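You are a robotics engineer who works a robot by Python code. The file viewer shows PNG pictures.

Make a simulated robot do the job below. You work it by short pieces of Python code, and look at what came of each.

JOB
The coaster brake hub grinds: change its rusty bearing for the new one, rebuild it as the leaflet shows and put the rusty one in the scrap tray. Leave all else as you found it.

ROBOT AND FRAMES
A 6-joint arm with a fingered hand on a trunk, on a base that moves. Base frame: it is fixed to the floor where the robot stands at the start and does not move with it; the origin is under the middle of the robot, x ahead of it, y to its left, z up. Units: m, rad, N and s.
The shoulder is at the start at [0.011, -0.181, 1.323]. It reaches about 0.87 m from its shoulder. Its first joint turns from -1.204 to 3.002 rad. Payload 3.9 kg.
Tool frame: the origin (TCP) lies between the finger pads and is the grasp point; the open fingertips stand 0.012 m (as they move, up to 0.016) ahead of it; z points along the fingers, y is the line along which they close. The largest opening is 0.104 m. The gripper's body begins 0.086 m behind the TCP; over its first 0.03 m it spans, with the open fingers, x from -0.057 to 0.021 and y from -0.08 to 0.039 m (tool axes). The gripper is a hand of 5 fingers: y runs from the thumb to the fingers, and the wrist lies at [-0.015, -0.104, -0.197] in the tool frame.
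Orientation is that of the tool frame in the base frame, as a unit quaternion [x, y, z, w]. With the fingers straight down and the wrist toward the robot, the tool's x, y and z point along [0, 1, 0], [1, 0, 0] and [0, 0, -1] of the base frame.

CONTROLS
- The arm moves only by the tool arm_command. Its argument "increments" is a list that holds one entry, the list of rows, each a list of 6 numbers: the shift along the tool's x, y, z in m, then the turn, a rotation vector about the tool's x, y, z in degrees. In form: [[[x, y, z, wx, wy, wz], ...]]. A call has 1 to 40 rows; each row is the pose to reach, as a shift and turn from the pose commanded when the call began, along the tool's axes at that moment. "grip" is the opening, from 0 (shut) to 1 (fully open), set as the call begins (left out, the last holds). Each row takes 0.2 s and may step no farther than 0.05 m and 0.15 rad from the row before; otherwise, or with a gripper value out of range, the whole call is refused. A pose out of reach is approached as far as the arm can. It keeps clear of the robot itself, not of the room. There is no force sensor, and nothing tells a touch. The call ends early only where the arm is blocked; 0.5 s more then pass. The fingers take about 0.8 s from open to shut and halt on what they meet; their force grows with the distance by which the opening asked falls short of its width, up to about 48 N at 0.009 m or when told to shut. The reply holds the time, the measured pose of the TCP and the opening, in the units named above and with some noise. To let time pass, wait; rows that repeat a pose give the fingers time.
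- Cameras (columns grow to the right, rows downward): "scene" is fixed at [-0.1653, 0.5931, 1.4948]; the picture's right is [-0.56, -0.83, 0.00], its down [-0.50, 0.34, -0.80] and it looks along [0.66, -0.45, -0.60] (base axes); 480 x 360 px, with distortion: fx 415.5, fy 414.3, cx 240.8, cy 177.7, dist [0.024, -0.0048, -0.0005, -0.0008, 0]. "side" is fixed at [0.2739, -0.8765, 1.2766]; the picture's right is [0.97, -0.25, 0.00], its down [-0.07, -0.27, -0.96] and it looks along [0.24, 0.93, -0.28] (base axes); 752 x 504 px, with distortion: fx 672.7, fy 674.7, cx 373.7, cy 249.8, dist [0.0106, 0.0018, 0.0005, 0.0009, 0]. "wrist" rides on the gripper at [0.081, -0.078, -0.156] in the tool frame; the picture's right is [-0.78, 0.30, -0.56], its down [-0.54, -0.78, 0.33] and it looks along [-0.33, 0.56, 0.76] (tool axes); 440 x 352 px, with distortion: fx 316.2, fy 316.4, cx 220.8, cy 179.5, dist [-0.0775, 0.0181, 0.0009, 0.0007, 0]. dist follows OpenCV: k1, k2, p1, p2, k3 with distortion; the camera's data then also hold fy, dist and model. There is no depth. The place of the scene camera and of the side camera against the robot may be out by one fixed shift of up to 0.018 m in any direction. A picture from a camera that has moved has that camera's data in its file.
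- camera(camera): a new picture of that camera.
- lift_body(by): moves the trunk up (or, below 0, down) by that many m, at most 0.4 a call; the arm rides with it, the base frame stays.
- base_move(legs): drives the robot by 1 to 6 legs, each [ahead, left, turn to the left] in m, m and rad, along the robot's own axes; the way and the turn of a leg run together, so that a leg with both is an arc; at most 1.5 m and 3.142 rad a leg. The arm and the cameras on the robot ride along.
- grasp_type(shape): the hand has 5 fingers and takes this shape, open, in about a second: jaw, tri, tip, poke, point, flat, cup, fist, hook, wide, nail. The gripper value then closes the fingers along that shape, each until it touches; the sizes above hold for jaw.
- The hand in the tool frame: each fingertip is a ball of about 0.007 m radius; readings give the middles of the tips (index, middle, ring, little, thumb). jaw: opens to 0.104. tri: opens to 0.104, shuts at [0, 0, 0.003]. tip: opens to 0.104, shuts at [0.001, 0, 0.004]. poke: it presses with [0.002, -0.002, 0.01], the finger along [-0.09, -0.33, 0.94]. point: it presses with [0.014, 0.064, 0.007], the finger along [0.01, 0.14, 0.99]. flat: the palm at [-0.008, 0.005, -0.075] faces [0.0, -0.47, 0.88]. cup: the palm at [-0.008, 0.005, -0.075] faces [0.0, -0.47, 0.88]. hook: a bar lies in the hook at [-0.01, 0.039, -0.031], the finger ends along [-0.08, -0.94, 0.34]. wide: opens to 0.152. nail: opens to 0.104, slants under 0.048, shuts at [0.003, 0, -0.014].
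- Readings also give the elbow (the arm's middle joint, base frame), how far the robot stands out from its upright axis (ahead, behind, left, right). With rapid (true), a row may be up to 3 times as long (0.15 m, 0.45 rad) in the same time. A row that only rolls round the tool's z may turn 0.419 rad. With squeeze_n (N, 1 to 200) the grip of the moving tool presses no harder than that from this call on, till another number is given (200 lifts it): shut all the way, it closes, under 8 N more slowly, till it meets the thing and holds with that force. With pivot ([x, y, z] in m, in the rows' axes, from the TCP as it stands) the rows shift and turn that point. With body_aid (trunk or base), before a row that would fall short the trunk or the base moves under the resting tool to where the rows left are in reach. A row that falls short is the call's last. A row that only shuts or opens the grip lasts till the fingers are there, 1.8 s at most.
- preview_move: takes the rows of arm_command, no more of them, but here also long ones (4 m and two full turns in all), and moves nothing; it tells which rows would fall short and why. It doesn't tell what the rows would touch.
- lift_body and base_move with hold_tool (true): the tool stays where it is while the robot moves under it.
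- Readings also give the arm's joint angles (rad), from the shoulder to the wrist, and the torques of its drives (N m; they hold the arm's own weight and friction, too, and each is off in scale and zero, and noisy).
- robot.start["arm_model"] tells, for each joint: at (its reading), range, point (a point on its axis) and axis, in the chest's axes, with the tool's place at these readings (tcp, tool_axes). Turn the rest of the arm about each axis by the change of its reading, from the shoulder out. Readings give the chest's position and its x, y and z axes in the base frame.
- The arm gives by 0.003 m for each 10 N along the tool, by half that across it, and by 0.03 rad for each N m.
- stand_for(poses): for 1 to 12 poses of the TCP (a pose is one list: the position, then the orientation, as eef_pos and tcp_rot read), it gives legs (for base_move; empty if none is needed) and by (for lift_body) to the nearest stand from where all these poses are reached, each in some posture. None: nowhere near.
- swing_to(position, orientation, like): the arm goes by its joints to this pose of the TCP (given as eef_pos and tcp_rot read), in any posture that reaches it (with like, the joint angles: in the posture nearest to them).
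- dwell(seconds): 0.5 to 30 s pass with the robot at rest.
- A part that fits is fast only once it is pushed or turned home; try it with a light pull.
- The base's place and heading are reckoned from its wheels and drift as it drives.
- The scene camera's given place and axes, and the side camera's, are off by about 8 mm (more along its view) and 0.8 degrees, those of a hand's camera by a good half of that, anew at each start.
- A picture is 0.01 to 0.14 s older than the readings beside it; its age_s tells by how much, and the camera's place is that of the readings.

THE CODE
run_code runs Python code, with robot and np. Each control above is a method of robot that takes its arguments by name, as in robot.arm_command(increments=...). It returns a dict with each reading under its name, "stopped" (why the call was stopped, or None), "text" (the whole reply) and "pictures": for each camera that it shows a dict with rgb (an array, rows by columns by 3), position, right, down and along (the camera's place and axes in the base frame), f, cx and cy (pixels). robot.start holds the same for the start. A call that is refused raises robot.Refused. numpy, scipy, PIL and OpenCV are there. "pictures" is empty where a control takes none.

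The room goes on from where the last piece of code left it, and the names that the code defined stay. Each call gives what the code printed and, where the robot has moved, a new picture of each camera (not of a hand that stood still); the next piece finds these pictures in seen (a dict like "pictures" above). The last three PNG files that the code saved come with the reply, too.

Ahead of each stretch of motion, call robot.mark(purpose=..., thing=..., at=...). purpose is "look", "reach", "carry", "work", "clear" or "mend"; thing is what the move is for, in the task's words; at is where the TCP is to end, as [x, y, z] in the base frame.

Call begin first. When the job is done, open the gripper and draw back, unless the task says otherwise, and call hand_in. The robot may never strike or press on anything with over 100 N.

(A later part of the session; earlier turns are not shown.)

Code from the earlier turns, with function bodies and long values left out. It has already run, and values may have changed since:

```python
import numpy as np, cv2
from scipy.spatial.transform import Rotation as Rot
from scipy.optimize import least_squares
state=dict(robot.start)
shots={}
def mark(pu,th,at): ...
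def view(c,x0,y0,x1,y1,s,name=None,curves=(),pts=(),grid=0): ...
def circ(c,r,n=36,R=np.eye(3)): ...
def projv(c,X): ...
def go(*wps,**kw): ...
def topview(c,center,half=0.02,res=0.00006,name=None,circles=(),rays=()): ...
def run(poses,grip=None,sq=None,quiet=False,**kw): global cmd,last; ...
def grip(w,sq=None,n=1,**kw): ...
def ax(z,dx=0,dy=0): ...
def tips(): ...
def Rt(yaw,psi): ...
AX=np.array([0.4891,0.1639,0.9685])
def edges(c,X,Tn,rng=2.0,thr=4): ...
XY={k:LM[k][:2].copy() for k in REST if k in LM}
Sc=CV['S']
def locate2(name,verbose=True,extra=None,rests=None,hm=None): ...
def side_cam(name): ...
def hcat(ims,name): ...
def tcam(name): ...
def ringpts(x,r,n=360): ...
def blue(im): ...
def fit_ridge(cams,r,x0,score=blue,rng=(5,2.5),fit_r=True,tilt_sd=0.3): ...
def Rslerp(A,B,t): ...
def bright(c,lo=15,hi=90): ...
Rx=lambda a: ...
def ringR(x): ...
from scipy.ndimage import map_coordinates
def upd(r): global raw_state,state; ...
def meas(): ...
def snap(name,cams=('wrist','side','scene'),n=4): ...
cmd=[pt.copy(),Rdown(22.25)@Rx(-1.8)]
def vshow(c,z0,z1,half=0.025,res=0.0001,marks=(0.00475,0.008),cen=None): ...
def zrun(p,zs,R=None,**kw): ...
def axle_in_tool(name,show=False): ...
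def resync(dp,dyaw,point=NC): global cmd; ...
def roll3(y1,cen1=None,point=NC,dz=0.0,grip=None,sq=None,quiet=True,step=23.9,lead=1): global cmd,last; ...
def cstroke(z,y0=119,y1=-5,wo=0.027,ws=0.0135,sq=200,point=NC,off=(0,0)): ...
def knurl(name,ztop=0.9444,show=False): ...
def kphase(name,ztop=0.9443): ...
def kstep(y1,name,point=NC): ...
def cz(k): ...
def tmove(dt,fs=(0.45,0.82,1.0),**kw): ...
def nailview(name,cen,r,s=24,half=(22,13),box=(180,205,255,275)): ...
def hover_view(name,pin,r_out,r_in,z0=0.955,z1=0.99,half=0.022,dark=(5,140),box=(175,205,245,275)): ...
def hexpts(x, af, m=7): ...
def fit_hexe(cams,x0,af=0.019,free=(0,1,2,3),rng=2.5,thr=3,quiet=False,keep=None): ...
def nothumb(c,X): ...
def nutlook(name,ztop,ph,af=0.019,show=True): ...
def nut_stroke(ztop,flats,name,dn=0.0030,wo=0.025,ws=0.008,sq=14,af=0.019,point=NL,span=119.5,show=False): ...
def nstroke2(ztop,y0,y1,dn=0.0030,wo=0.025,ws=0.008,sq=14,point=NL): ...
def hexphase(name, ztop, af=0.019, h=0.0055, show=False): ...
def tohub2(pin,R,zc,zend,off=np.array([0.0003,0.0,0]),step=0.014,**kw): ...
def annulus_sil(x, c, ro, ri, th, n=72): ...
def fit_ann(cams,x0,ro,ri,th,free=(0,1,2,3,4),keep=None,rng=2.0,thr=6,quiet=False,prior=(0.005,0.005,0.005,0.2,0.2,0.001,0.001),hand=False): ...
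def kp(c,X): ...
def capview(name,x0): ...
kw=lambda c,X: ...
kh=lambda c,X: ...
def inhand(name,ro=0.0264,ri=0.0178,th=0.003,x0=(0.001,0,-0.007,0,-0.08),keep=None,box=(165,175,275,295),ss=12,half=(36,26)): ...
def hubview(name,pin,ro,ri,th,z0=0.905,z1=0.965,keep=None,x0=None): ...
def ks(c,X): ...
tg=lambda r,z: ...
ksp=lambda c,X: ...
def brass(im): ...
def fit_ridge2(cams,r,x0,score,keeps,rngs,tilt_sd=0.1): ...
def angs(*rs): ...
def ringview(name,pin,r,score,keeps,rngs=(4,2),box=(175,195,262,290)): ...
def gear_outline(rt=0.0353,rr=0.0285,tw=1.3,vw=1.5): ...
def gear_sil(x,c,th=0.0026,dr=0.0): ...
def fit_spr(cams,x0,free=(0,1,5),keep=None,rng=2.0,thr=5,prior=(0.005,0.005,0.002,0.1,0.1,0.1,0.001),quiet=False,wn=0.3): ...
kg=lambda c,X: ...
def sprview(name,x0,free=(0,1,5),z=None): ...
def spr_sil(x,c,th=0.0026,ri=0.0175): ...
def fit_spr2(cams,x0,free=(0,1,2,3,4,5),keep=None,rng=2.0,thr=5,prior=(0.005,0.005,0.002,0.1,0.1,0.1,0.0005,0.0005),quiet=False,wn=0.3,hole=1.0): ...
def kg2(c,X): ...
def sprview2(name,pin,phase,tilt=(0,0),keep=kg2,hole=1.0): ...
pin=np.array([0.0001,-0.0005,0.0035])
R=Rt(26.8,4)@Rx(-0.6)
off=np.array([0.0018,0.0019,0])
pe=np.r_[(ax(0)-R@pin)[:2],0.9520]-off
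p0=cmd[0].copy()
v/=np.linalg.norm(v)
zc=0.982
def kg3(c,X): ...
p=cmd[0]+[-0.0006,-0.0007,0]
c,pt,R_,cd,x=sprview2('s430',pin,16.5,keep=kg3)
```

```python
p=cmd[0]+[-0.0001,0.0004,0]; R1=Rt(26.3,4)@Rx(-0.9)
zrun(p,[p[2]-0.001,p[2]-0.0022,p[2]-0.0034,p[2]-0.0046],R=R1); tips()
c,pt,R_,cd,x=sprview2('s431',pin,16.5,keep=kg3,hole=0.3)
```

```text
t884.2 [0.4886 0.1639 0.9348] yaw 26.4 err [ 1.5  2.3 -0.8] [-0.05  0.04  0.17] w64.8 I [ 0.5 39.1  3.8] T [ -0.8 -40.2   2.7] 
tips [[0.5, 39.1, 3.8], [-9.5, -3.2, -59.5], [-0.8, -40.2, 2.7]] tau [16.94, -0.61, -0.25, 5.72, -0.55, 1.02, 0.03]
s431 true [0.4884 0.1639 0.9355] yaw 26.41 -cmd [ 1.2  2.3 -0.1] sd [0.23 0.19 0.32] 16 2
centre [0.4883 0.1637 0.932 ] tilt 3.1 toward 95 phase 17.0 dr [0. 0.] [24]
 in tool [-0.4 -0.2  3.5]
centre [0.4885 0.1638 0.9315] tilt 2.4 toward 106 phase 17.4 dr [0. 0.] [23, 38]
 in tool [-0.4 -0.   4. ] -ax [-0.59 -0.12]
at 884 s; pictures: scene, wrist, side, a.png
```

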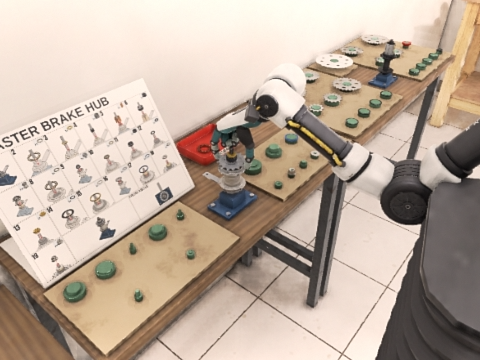

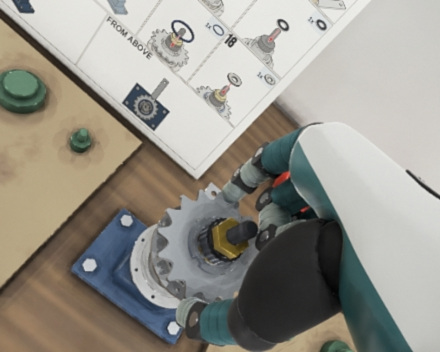

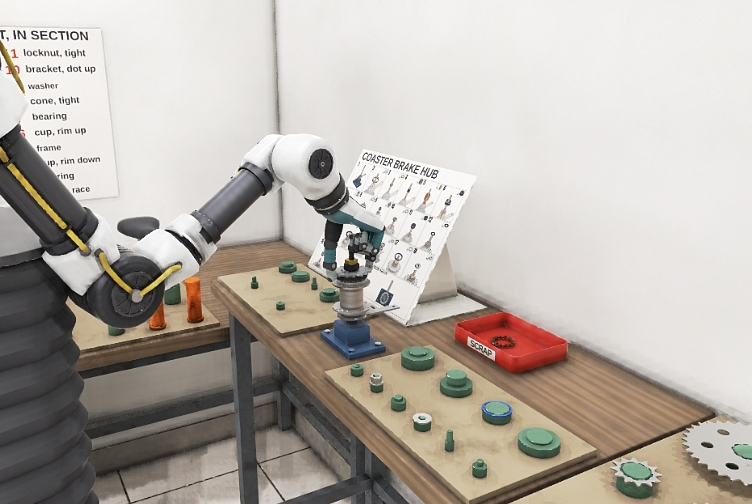

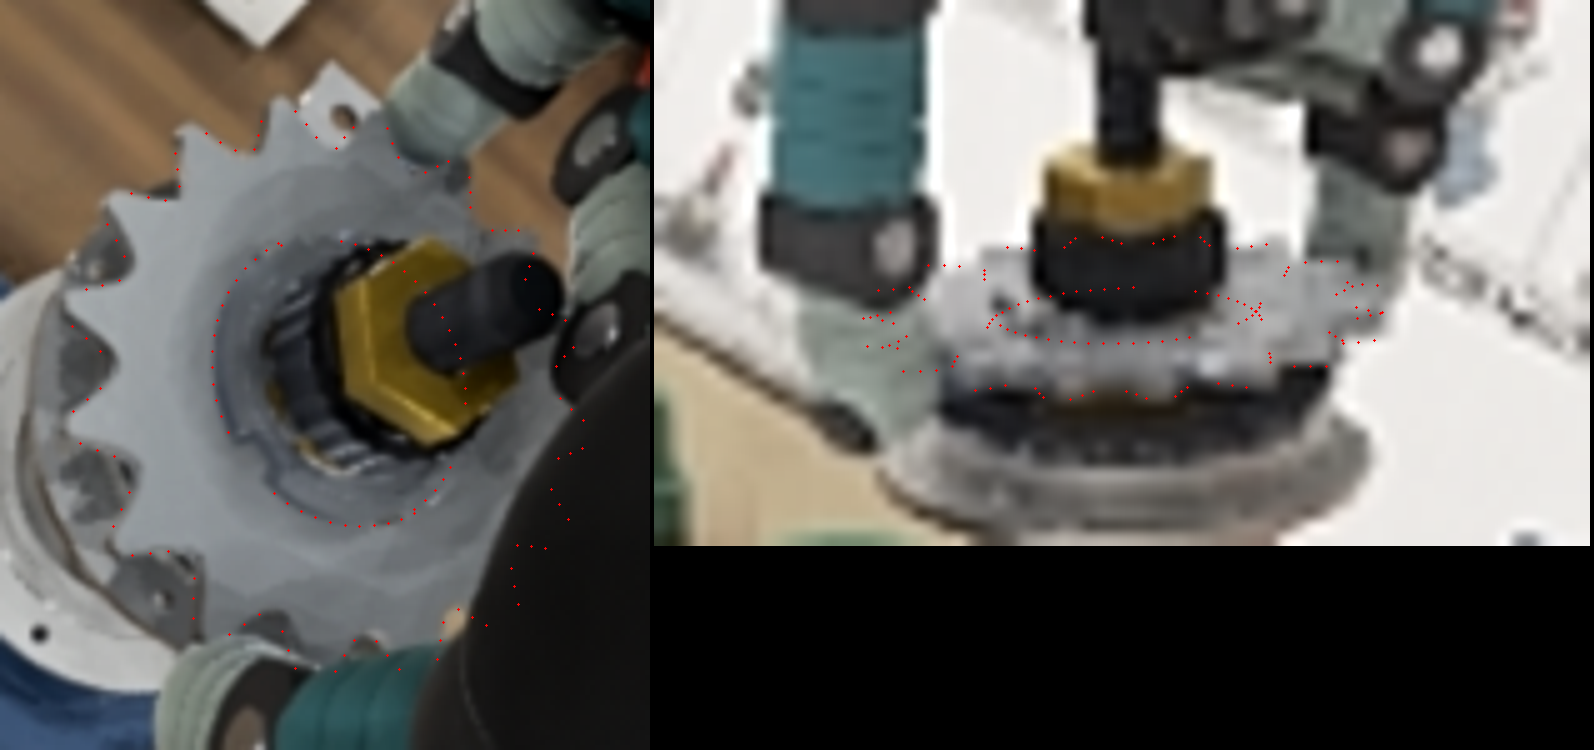

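```python
p=cmd[0]+[0.0001,-0.0005,0]
zrun(p,[p[2]-0.0014,p[2]-0.0028,p[2]-0.0042]); tips()
e=meas()[0]-cmd[0]
mark('clear','sprocket',cmd[0]+[0,0,0.05])
grip(0.078,200)
d=snap('s432',n=8); c,pt,R_=locate2('s432'); cd=side_cam('s432')
x,cv=fit_spr2([c,cd],np.r_[AX[:2],0.9277,0,0,np.radians(17)],keep=kg3,hole=0)
hcat([view(bright(c,20,255),145,170,275,320,4,curves=[(cv[0],(255,0,0))])]+[vshow(side_cam(s),0.905,0.955,half=0.038,res=0.00012,marks=(0.0172,0.035)) for s in ('s432','s62')],'a.png')
```

```text
t885.2 [0.4884 0.162  0.9297] yaw 26.4 err [ 1.1  0.9 -1.7] [ 0.08 -0.02  0.13] w64.8 I [ 0.5 39.1  3.8] T [ -0.8 -40.2   2.7] 
tips [[0.5, 39.1, 3.8], [-9.5, -3.2, -59.5], [-0.8, -40.2, 2.7]] tau [15.87, 0.31, -0.13, 5.62, -0.54, 0.84, 0.03]
t886.4 [0.4885 0.1617 0.9297] yaw 26.4 err [ 1.2  0.6 -1.7] [-0.04  0.03  0.16] w78.5 I [ 0.1 46.   4.4] T [ -0.8 -46.8   3.5] 
s432 true [0.4888 0.163  0.9303] yaw 26.41 -cmd [ 1.6  1.9 -1.1] sd [0.2  0.17 0.29] 16 2
centre [0.4885 0.1636 0.928 ] tilt 0.3 toward 41 phase 17.3 dr [0. 0.] [20, 33]
at 886 s; pictures: scene, wrist, side, a.png
```

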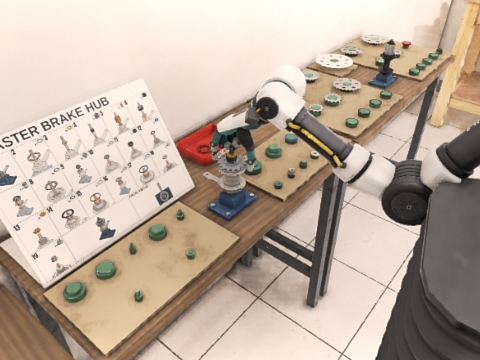

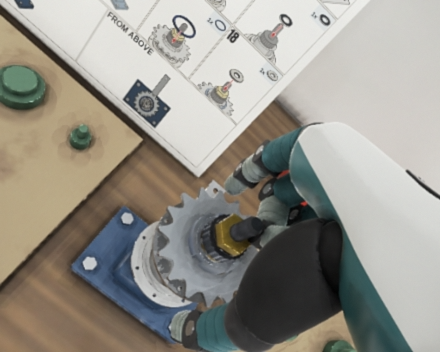

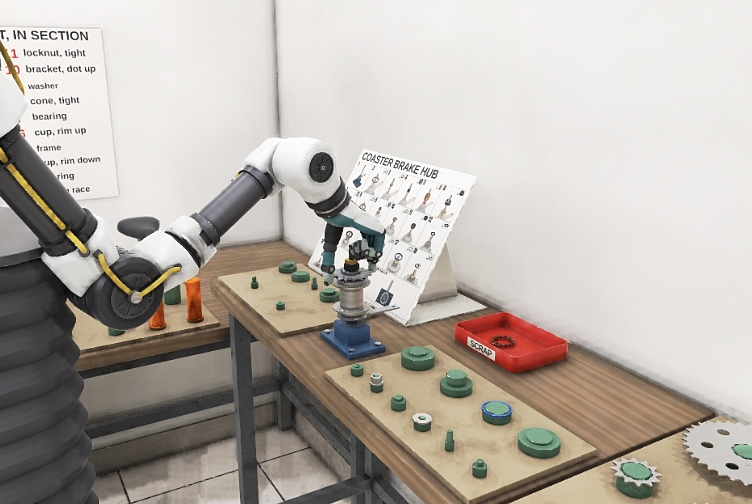

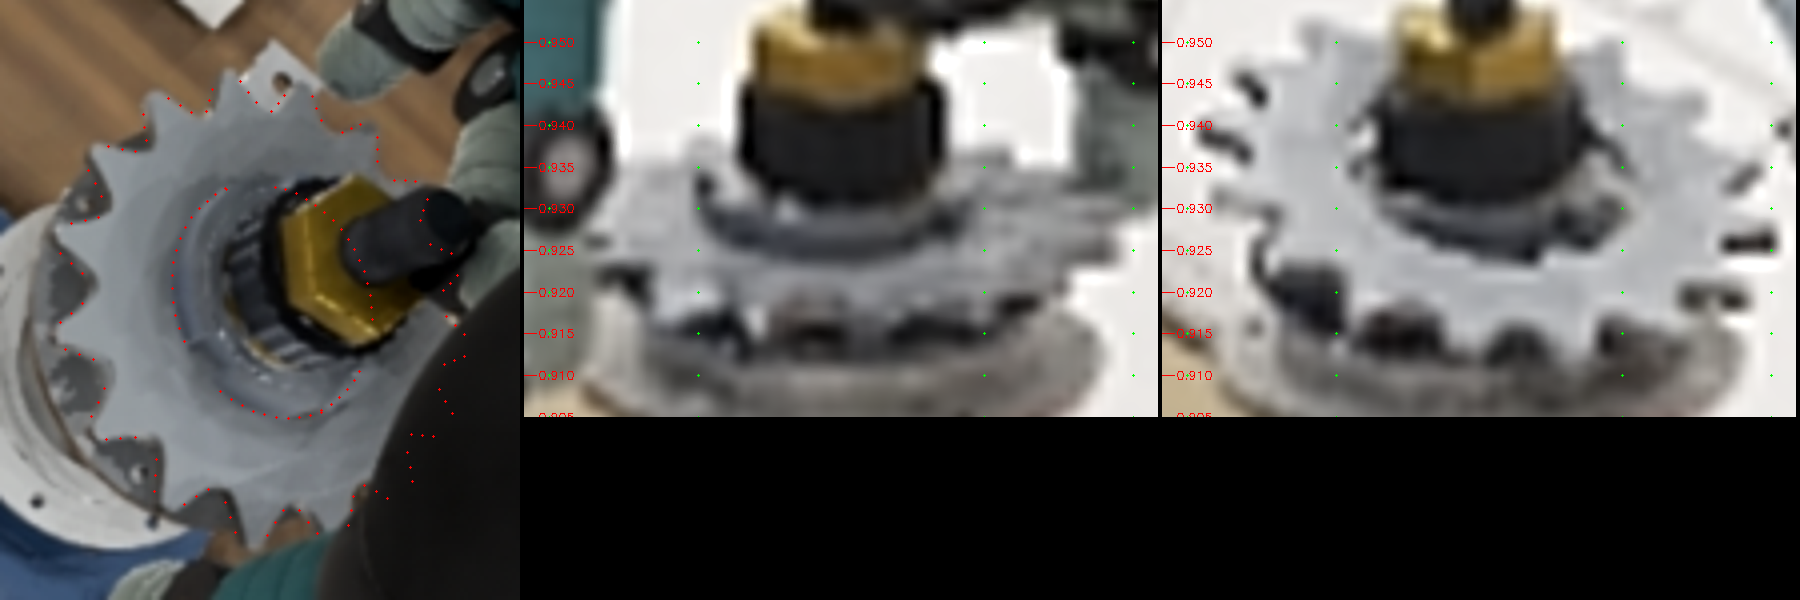

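```python
sc=dict(Sc); sc['rgb']=d['scene']['rgb']
xb3=fit_ridge([cd],0.019,np.r_[XY['R3'],0.8235,0,0],fit_r=False,tilt_sd=0.001); print(xb3)
Rr=Rt(20,3)@Rx(-1.2); pr_=np.array([0.0025,-0.0007,-0.0083]); T0=np.r_[0.6175,-0.1375,0.825]
pe=T0-Rr@pr_-np.array([0.0018,0.002,0.0]); print(pe)
mark('reach','snap ring',pe)
p0=cmd[0].copy(); v=pe[:2]-p0[:2]; v/=np.linalg.norm(v)
go((np.r_[p0[:2],0.946],cmd[1],0.015),(np.r_[p0[:2]+v*0.002,0.972],cmd[1],0.026),(np.r_[p0[:2]+v*0.022,0.980],cmd[1],0.025),(np.r_[p0[:2]+v*0.075,0.972],Rslerp(cmd[1],Rr,0.4),0.04),(np.r_[pe[:2]-v*0.015,0.875],Rr,0.048),quiet=True)
upd(robot.grasp_type(shape='nail'))
go((pe+[0,0,0.028],Rr,0.018),(pe+[0,0,0.011],Rr,0.009),grip=0.041,sq=200)
d=snap('s433',n=8); c,pt,R_=locate2('s433'); cd=side_cam('s433')
kb=lambda c,X:((projv(c,X)[:,1]<268)&(projv(c,X)[:,0]<246))*1.0
x,cv=fit_ann([c],np.r_[T0[:2],0.8235,0,0],0.0203,0.0174,0.003,free=(0,1),keep=kb)
print('ring top in tool',(R_.T@(x[:3]+[0,0,0.0015]-pt)*1e3).round(1))
xr=fit_ridge([c],0.019,np.r_[x[:3],0,0],fit_r=True,tilt_sd=0.001); print(xr,(R_.T@(xr[:3]+[0,0,0.0015]-pt)*1e3).round(1))
u=projv(cd,x[:3]).round().astype(int)
hcat([view(bright(c,10,220),160,185,275,300,6,curves=[(cv[0],(255,0,0))]),view(cd,u[0]-32,u[1]-28,u[0]+32,u[1]+20,12)],'a.png')
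```

```text
[ 0.6421 -0.0888  0.7928  0.     -0.     -0.    ]
[ 0.6172 -0.1411  0.8166]
t891.9 [ 0.6193 -0.1393  0.8279] yaw 20.1 err [2.1 1.9 0.3] [ 0.01 -0.14  0.19] w36.8 I [  2.9  21.4 -15.2] T [  0.4 -23.8 -14. ] 
s433 true [ 0.6199 -0.1379  0.8276] yaw 20.12 -cmd [2.6 3.2 0. ] sd [0.23 0.15 0.42] 0 1
centre [ 0.6173 -0.1362  0.8235] normal [0. 0. 1.] tilt 0.0 toward 0 r [20.3 17.4] [87]
ring top in tool [ 2.3 -1.9  2.7]
[ 0.6193 -0.1371  0.8208  0.     -0.0002  0.    ] [ 0.7 -0.3  5.4]
at 892 s; pictures: scene, wrist, side, a.png
```

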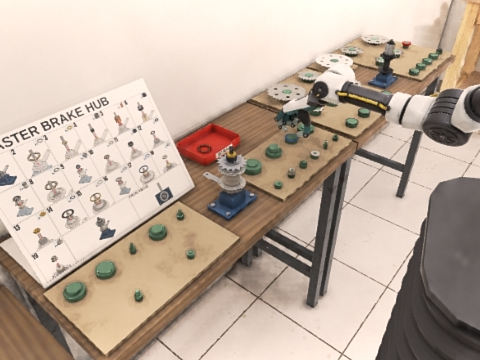

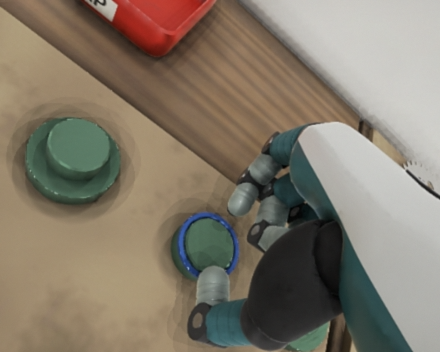

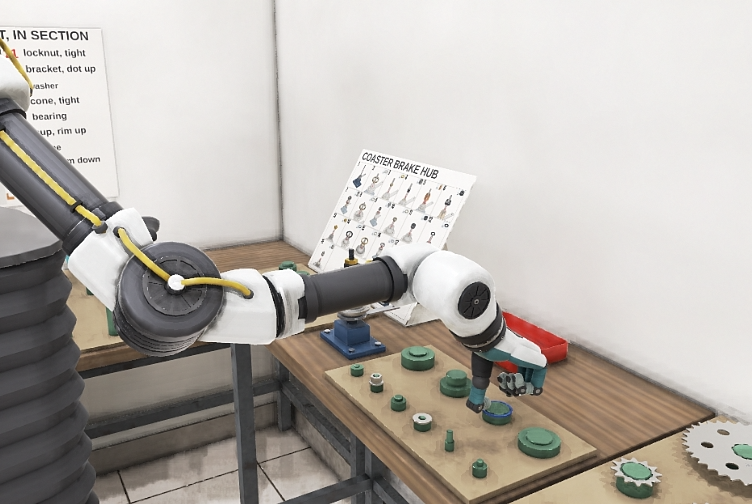

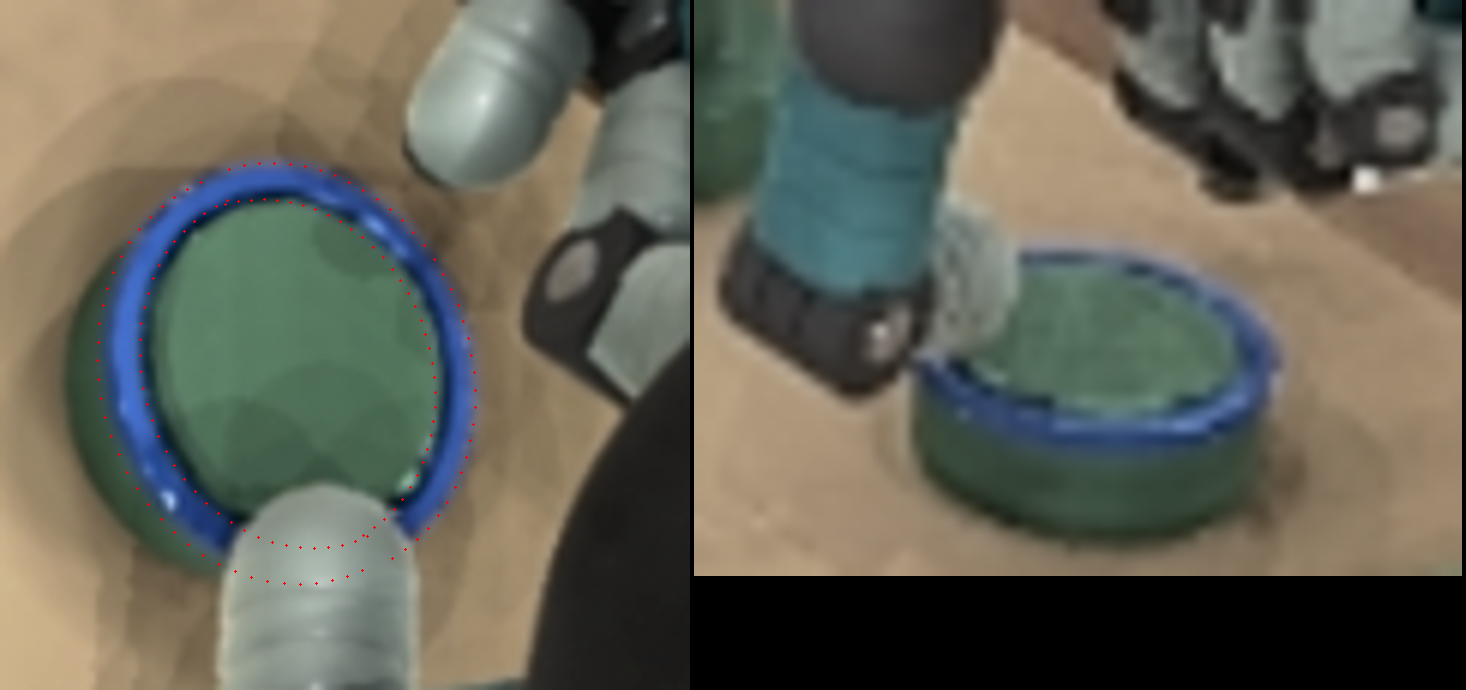

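```python
xr=fit_ridge2([c],0.0189,np.r_[0.6175,-0.137,0.8235,0,0],blue,[lambda c,X:kb(c,X)],[4],tilt_sd=0.001); print(xr)
def ridge_fixz(c,z,x0,r=0.0189,keep=kb,score=blue,g=4):
    x=np.r_[x0[:2],r]
    for it in range(4):
        X=circ(np.r_[x[:2],z],x[2],90); uv=projv(c,X); t=np.roll(uv,-1,0)-np.roll(uv,1,0); t/=np.linalg.norm(t,axis=1)[:,None]; nr=np.c_[-t[:,1],t[:,0]]
        s=np.linspace(-g,g,21); Pp=uv[:,None]+nr[:,None]*s[None,:,None]; pr=map_coordinates(score(c['rgb']),[Pp[...,1],Pp[...,0]],order=1); pr=np.minimum(pr,0.5*pr.max(1,keepdims=True)); m=pr.sum(1); of=(pr*s).sum(1)/(m+1e-6); w=keep(c,X)*(m>0.4*np.median(m)); u=uv+nr*of[:,None]
        x=least_squares(lambda y:((projv(c,circ(np.r_[y[:2],z],y[2],90))-u)*nr).sum(1)*w/0.3,x,loss='cauchy',x_scale=1e-3).x
    return x
xr=ridge_fixz(c,0.8235,[0.6175,-0.137]); q=R_.T@(np.r_[xr[:2],0.8235]-pt); print(xr,(q*1e3).round(1))
tmove(q-np.array([0.0022,-0.0008,-0.0071]),fs=(0.1,0.25,0.5,0.8,1.0))
d=snap('s434',n=8); c,pt,R_=locate2('s434'); cd=side_cam('s434')
xr=ridge_fixz(c,0.8235,xr); q=R_.T@(np.r_[xr[:2],0.8235]-pt); print(xr,(q*1e3).round(1))
ft=np.array(state['fingertips']); N=np.array([pt+R_@(ft[i]+[dx+0.0008,sg*dy,0.0078]) for i,sg in ((0,1),(4,-1)) for dx in np.linspace(-0.004,0.004,5) for dy in (-0.0043,0.003)])
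cu=[(np.array([pt+R_@ft[4]+0.007*(np.cos(a)*cd['right']+np.sin(a)*cd['down']) for a in np.linspace(0,6.28,24)]),(255,255,0)),(N,(0,255,255)),(circ(np.r_[xr[:2],0.8235],xr[2],48),(255,0,0))]
hcat([view(bright(c,10,220),160,185,275,300,6,curves=cu[1:]),view(cd,u[0]-32,u[1]-24,u[0]+28,u[1]+16,15,curves=cu)],'a.png')
```

```text
[ 0.6186 -0.1368  0.8222 -0.     -0.0002  0.    ]
[ 0.6178 -0.1364  0.0187] [ 1.9 -1.5  4.2]
t893.4 [ 0.6187 -0.1373  0.816 ] yaw 20.1 err [ 2.1  3.7 -0.3] [ 0.08 -0.17  0.13] w41.3 I [  1.2  27.4 -13.8] T [  1.1 -27.9 -15.3] 
s434 true [ 0.6196 -0.1372  0.8155] yaw 20.09 -cmd [ 2.9  3.8 -0.7] sd [0.24 0.16 0.44] 0 1
[ 0.6177 -0.1364  0.0187] [ 1.9 -1.3 -7.9]
at 893 s; pictures: scene, wrist, side, a.png
```

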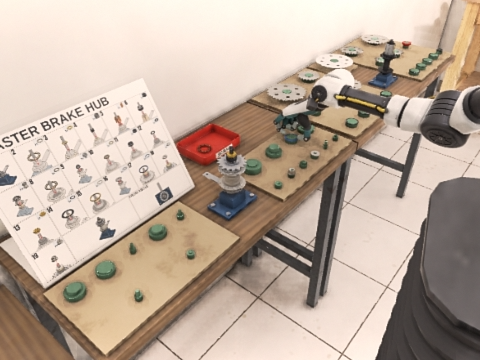

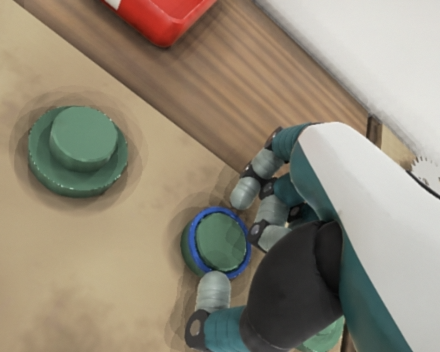

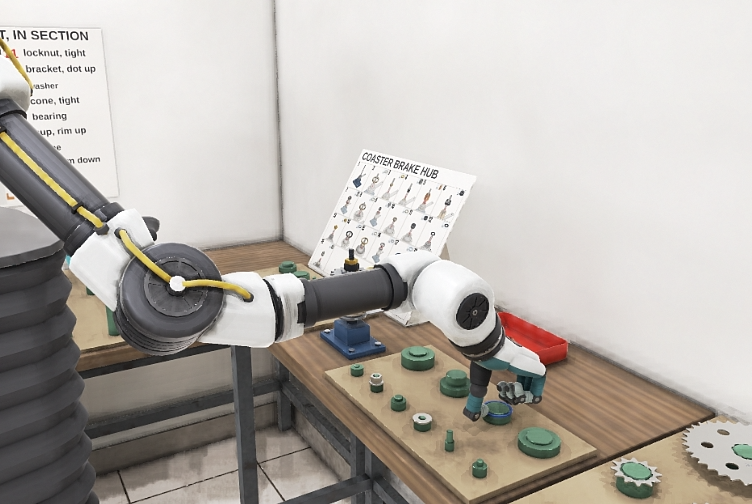

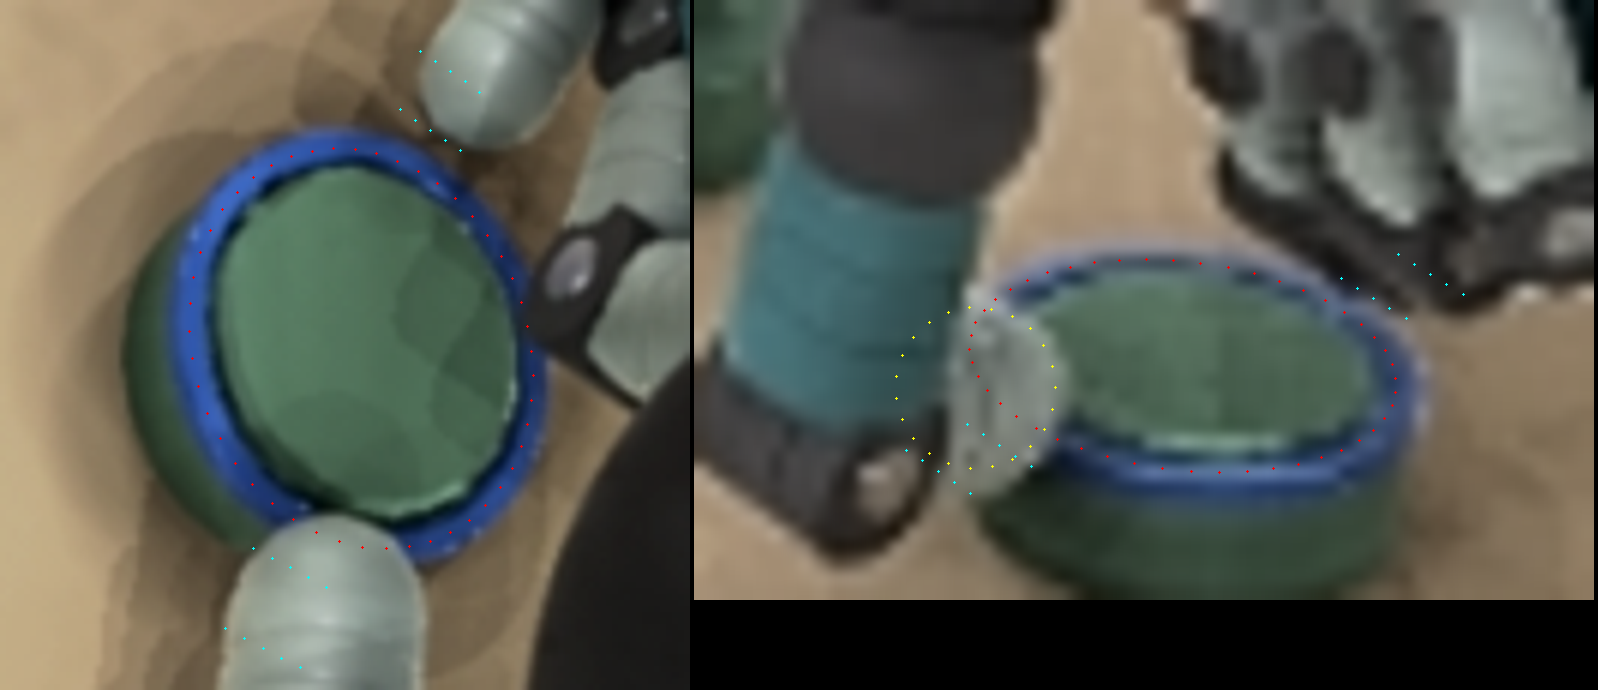

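```python
run([(cmd[0]+cmd[1]@np.array([0,-0.0005,-0.0002]),cmd[1])],grip=0.030,sq=6)
mark('carry','snap ring',ax(0.9235))
p=cmd[0].copy(); zrun(p,[p[2]+0.003,p[2]+0.009,p[2]+0.018])
d=snap('s435',n=8); c,pt,R_=locate2('s435'); cd=side_cam('s435')
xr=fit_ridge2([c,cd],0.0188,np.r_[pt+R_@np.array([0.002,-0.001,-0.0075]),0,0],blue,[kb,angs((0,360))],[4,2]) if False else fit_ridge([c,cd],0.0188,np.r_[pt+R_@np.array([0.002,-0.001,-0.0075]),0,0])
print(xr,(R_.T@(xr[:3]-pt)*1e3).round(1),np.degrees(xr[3:5]))
X=ringpts(xr,0.0188+xr[5],60)[0]; u=projv(cd,xr[:3]).round().astype(int)
hcat([view(bright(c,10,220),160,185,275,300,6,curves=[(X,(255,0,0))]),view(cd,u[0]-32,u[1]-20,u[0]+28,u[1]+20,15,curves=[(X,(255,0,0))])],'a.png')
```

```text
t894.5 [ 0.618  -0.1401  0.8173] yaw 20.1 err [1.8 1.1 0.9] [-0.05 -0.2   0.18] w34.0 I [  1.9  23.9 -13.2] T [  1.3 -26.4 -15.3] 
t895.5 [ 0.6175 -0.1393  0.8346] yaw 20.1 err [1.3 1.9 0.1] [-0.06 -0.12  0.12] w33.9 I [  1.9  23.9 -13.2] T [  1.3 -26.4 -15.3] 
s435 true [ 0.6183 -0.1369  0.8343] yaw 20.08 -cmd [ 2.1  4.4 -0.1] sd [0.22 0.14 0.38] 0 1
[ 0.6171 -0.1358  0.8398  0.011  -0.028   0.    ] [ 1.7 -0.6 -5.4] [ 0.631  -1.6036]
at 896 s; pictures: scene, wrist, side, a.png
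```

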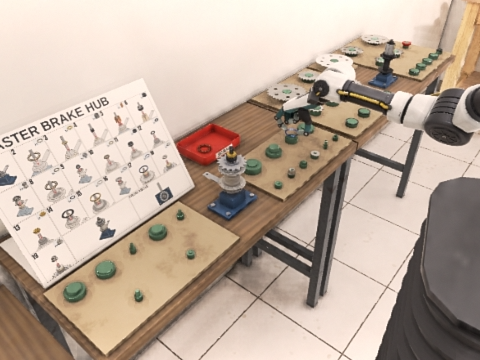

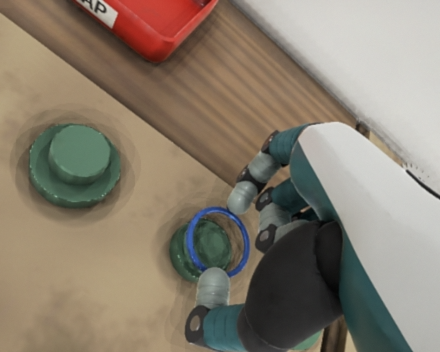

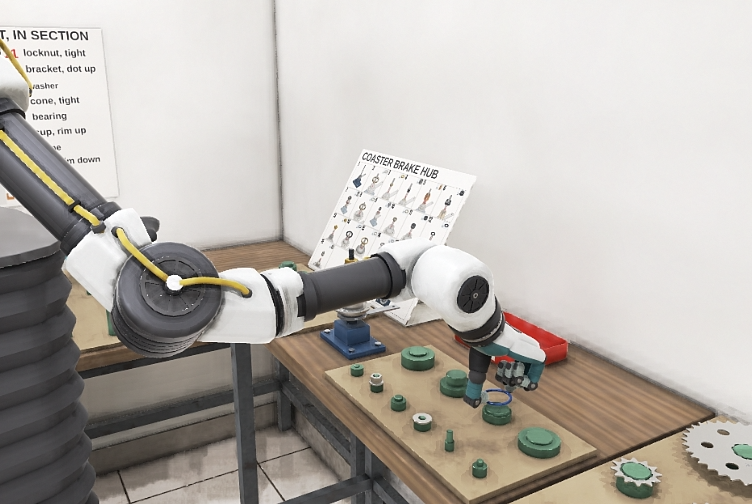

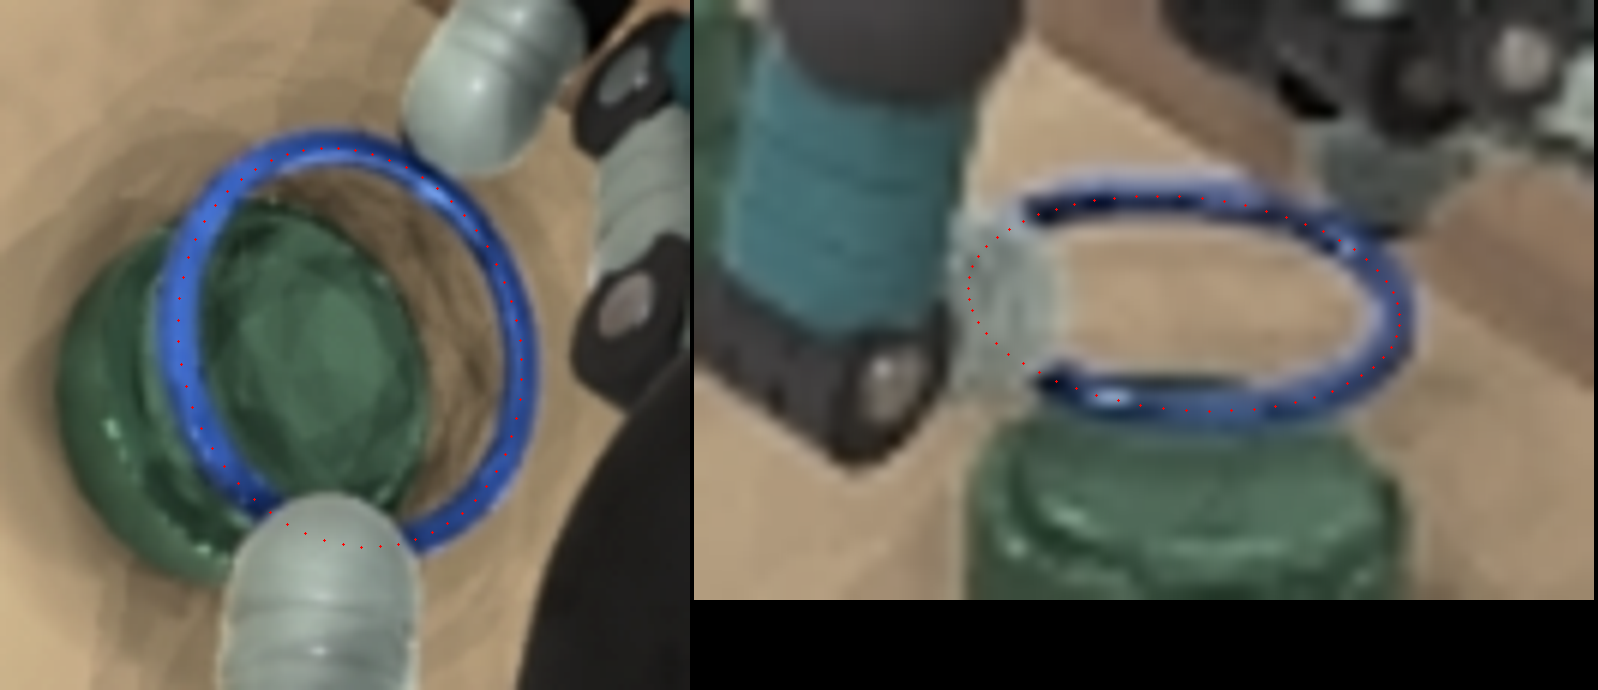

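```python
names=[k for k,v in shots.items() if 176<v['state']['time_s']<181.5 and 'wrist' in v]+['s435']; print(names)
ims=[]
for k in names:
    cc=tcam(k); x=ridge_fixz(cc,-0.007,[0.002,-0.001]); print(k,(x*1e3).round(2))
    ims.append(view(bright(cc,10,220),175,190,265,290,6))
hcat(ims,'a.png')
```

```text
['s59', 's60', 's61', 's435']
s59 [ 3.15 -0.73 18.95]
s60 [ 3.01 -1.62 19.44]
s61 [ 3.01 -1.23 19.04]
s435 [ 2.31 -1.66 18.99]
at 896 s; pictures: none, as the robot has not moved
```

```python
pin=np.array([0.0022,-0.0014,-0.0066]); R=Rt(20,3)@Rx(-1.2)
off=np.array([0.0019,0.0022,0])+np.array([0.0006,0.0003,0])
pe=np.r_[(ax(0)-R@pin)[:2],0.9325]-off; p0=cmd[0].copy(); v=p0[:2]-pe[:2]; v/=np.linalg.norm(v); zc=0.973
go((p0+np.r_[-v*0.012,0.020],R,0.024),(np.r_[pe[:2]+v*0.075,zc],R,0.034),(np.r_[pe[:2]+v*0.015,zc+0.001],R,0.021),(np.r_[pe[:2]+v*0.002,zc],R,0.015),(np.r_[pe[:2],zc-0.005],R,0.01),(pe,R,0.012))
kw_=lambda c,X:((projv(c,X)[:,1]<266)&(projv(c,X)[:,0]<248)&~((projv(c,X)[:,0]>225)&(projv(c,X)[:,1]<245)))*1.0
c,pt,R_,cd,sc,xr=ringview('s436',pin,0.0189,blue,[angs((45,175),(245,280)),angs((235,10),)])
```

```text
t899.3 [0.489  0.1607 0.9301] yaw 20.1 err [ 0.3  0.5 -2.4] [-0.07 -0.07  0.18] w33.9 I [  1.9  23.9 -13.2] T [  1.3 -26.4 -15.3] 
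s436 true [0.4894 0.1618 0.9318] yaw 20.13 -cmd [ 0.7  1.6 -0.7] sd [0.3  0.19 0.45] 15 2
[0.4873 0.1632 0.9373] -ax [-1.8  -0.69] tilt 0.4 toward -50 in tool [ 2.3 -1.3 -5.4]
at 899 s; pictures: scene, wrist, side, a.png
```

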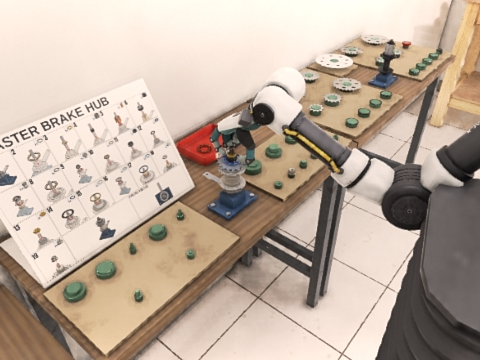

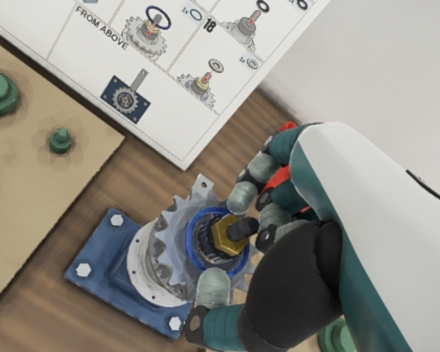

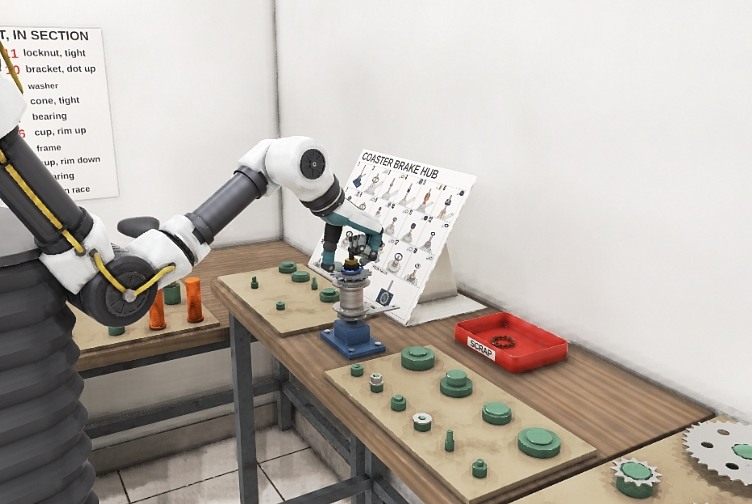

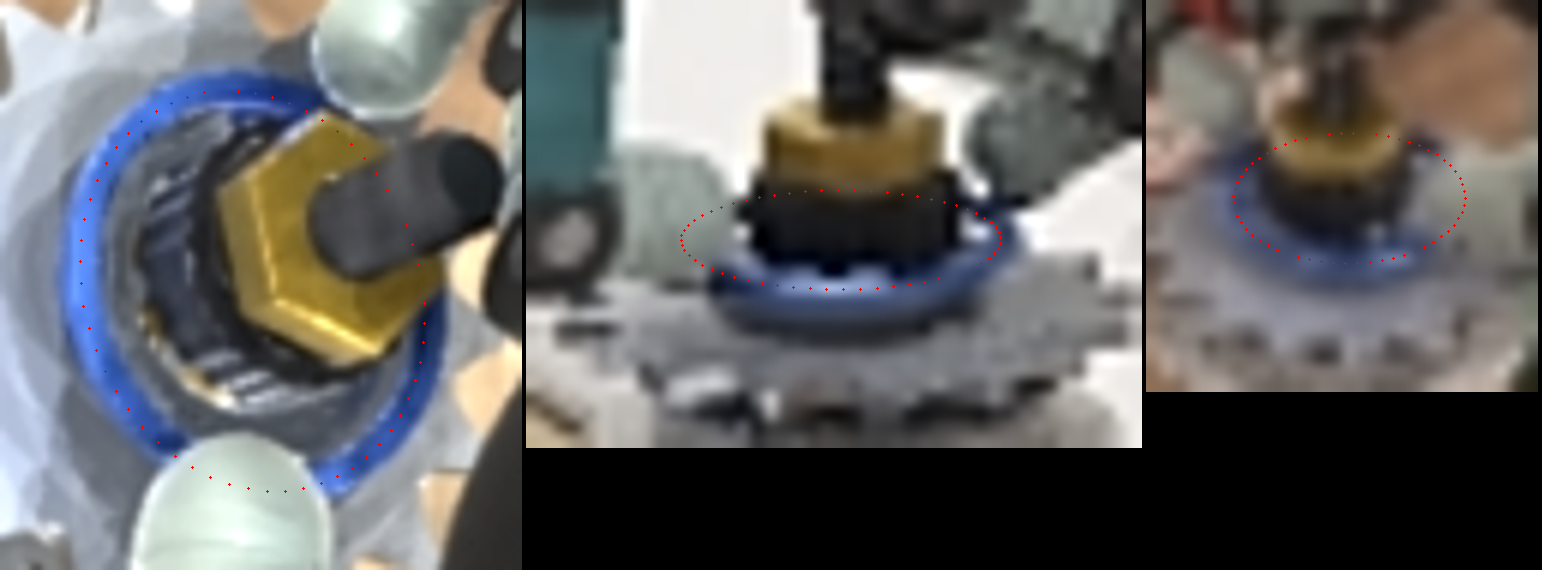

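```python
p=cmd[0]+[0.0008,0.0003,0]
zrun(p,[p[2]-0.0005,p[2]-0.002,p[2]-0.0035,p[2]-0.005]); tips()
c,pt,R_,cd,sc,xr=ringview('s437',pin,0.0189,blue,[angs((45,175),(245,280)),angs((235,10),)])
```

```text
t900.4 [0.4896 0.1614 0.9274] yaw 20.1 err [ 0.1  0.9 -0.1] [-0.08 -0.13  0.18] w33.9 I [  1.9  23.9 -13.2] T [  1.3 -26.4 -15.3] 
tips [[1.9, 23.9, -13.2], [-8.5, -2.4, -59.6], [1.3, -26.4, -15.3]] tau [17.09, -0.01, -0.02, 5.25, -0.56, 0.86, 0.02]
s437 true [0.4899 0.1627 0.9272] yaw 20.10 -cmd [ 0.4  2.2 -0.3] sd [0.29 0.21 0.35] 14 2
[0.4881 0.164  0.9331] -ax [-0.97  0.07] tilt 1.5 toward -64 in tool [ 2.1 -1.1 -5.8]
at 900 s; pictures: scene, wrist, side, a.png
```

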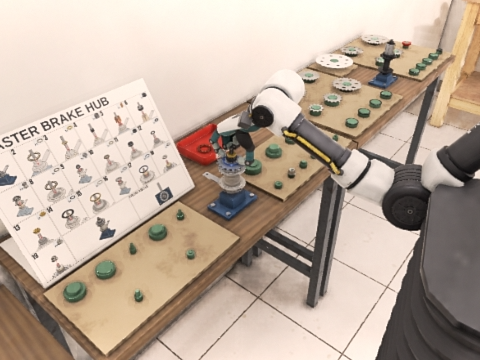

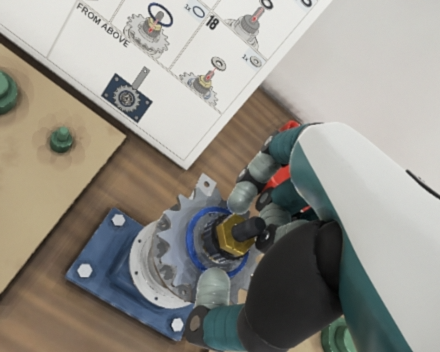

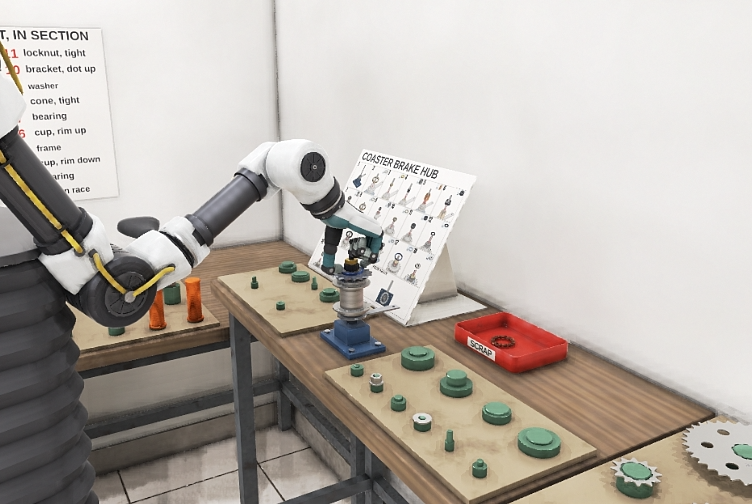

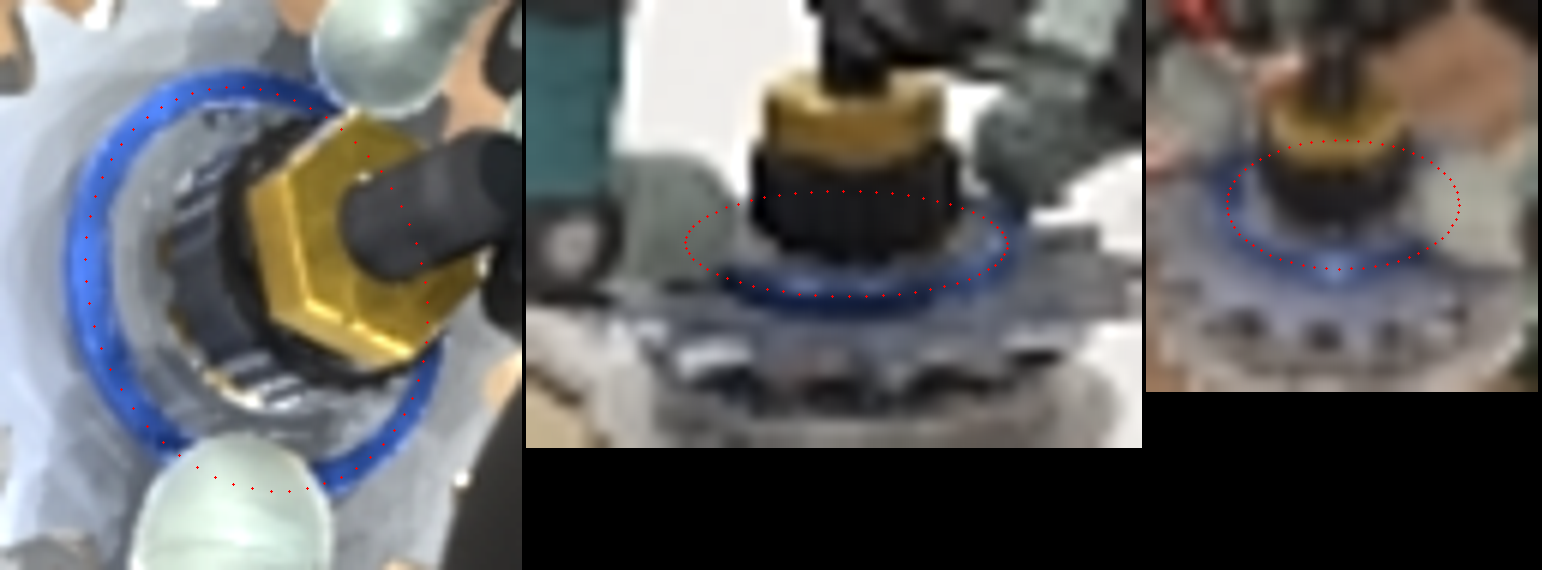

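```python
mark('work','snap ring',ax(0.9235))
p=cmd[0]+[0.0003,-0.0002,0]
zrun(p,[0.9258,0.9240,0.9222],sq=12,grip=0.029); tips()
zrun(p,[0.9200,0.9178,0.9165]); tips()
c,pt,R_,cd,sc,xr=ringview('s438',np.array([0.002,-0.0012,-0.007]),0.0189,blue,[angs((45,175),(245,280)),angs((235,10),)])
hcat([vshow(side_cam(s),0.912,0.950,half=0.028,res=0.00009,marks=(0.0172,0.0203)) for s in ('s438','s437','s46')],'b.png')
```

```text
t901.2 [0.4889 0.1625 0.9236] yaw 20.1 err [-0.9  2.2  1.4] [ 0.08 -0.19  0.15] w34.1 I [  1.3  24.3 -13.4] T [  1.3 -26.4 -15.3] 
tips [[1.3, 24.3, -13.4], [-8.5, -2.4, -59.6], [1.3, -26.4, -15.3]] tau [13.95, 0.07, -0.13, 3.85, -0.43, 0.78, 0.01]
t902.1 [0.4906 0.1614 0.9235] yaw 20.1 err [0.8 1.1 7. ] [ 0.31 -0.56  0.17] w34.7 I [  1.3  24.3 -13.4] T [  1.3 -26.4 -15.3] 
tips [[1.3, 24.3, -13.4], [-8.5, -2.4, -59.6], [1.3, -26.4, -15.3]] tau [9.75, 0.19, -0.08, 1.4, -0.25, -0.07, -0.05]
s438 true [0.491  0.1624 0.9239] yaw 20.12 -cmd [1.2 2.1 7.4] sd [0.34 0.2  0.38] 14 2
[0.4884 0.1638 0.9319] -ax [-0.71 -0.14] tilt 4.6 toward -42 in tool [ 2.6 -1.7 -7.9]
at 902 s; pictures: scene, wrist, side, a.png, b.png
```

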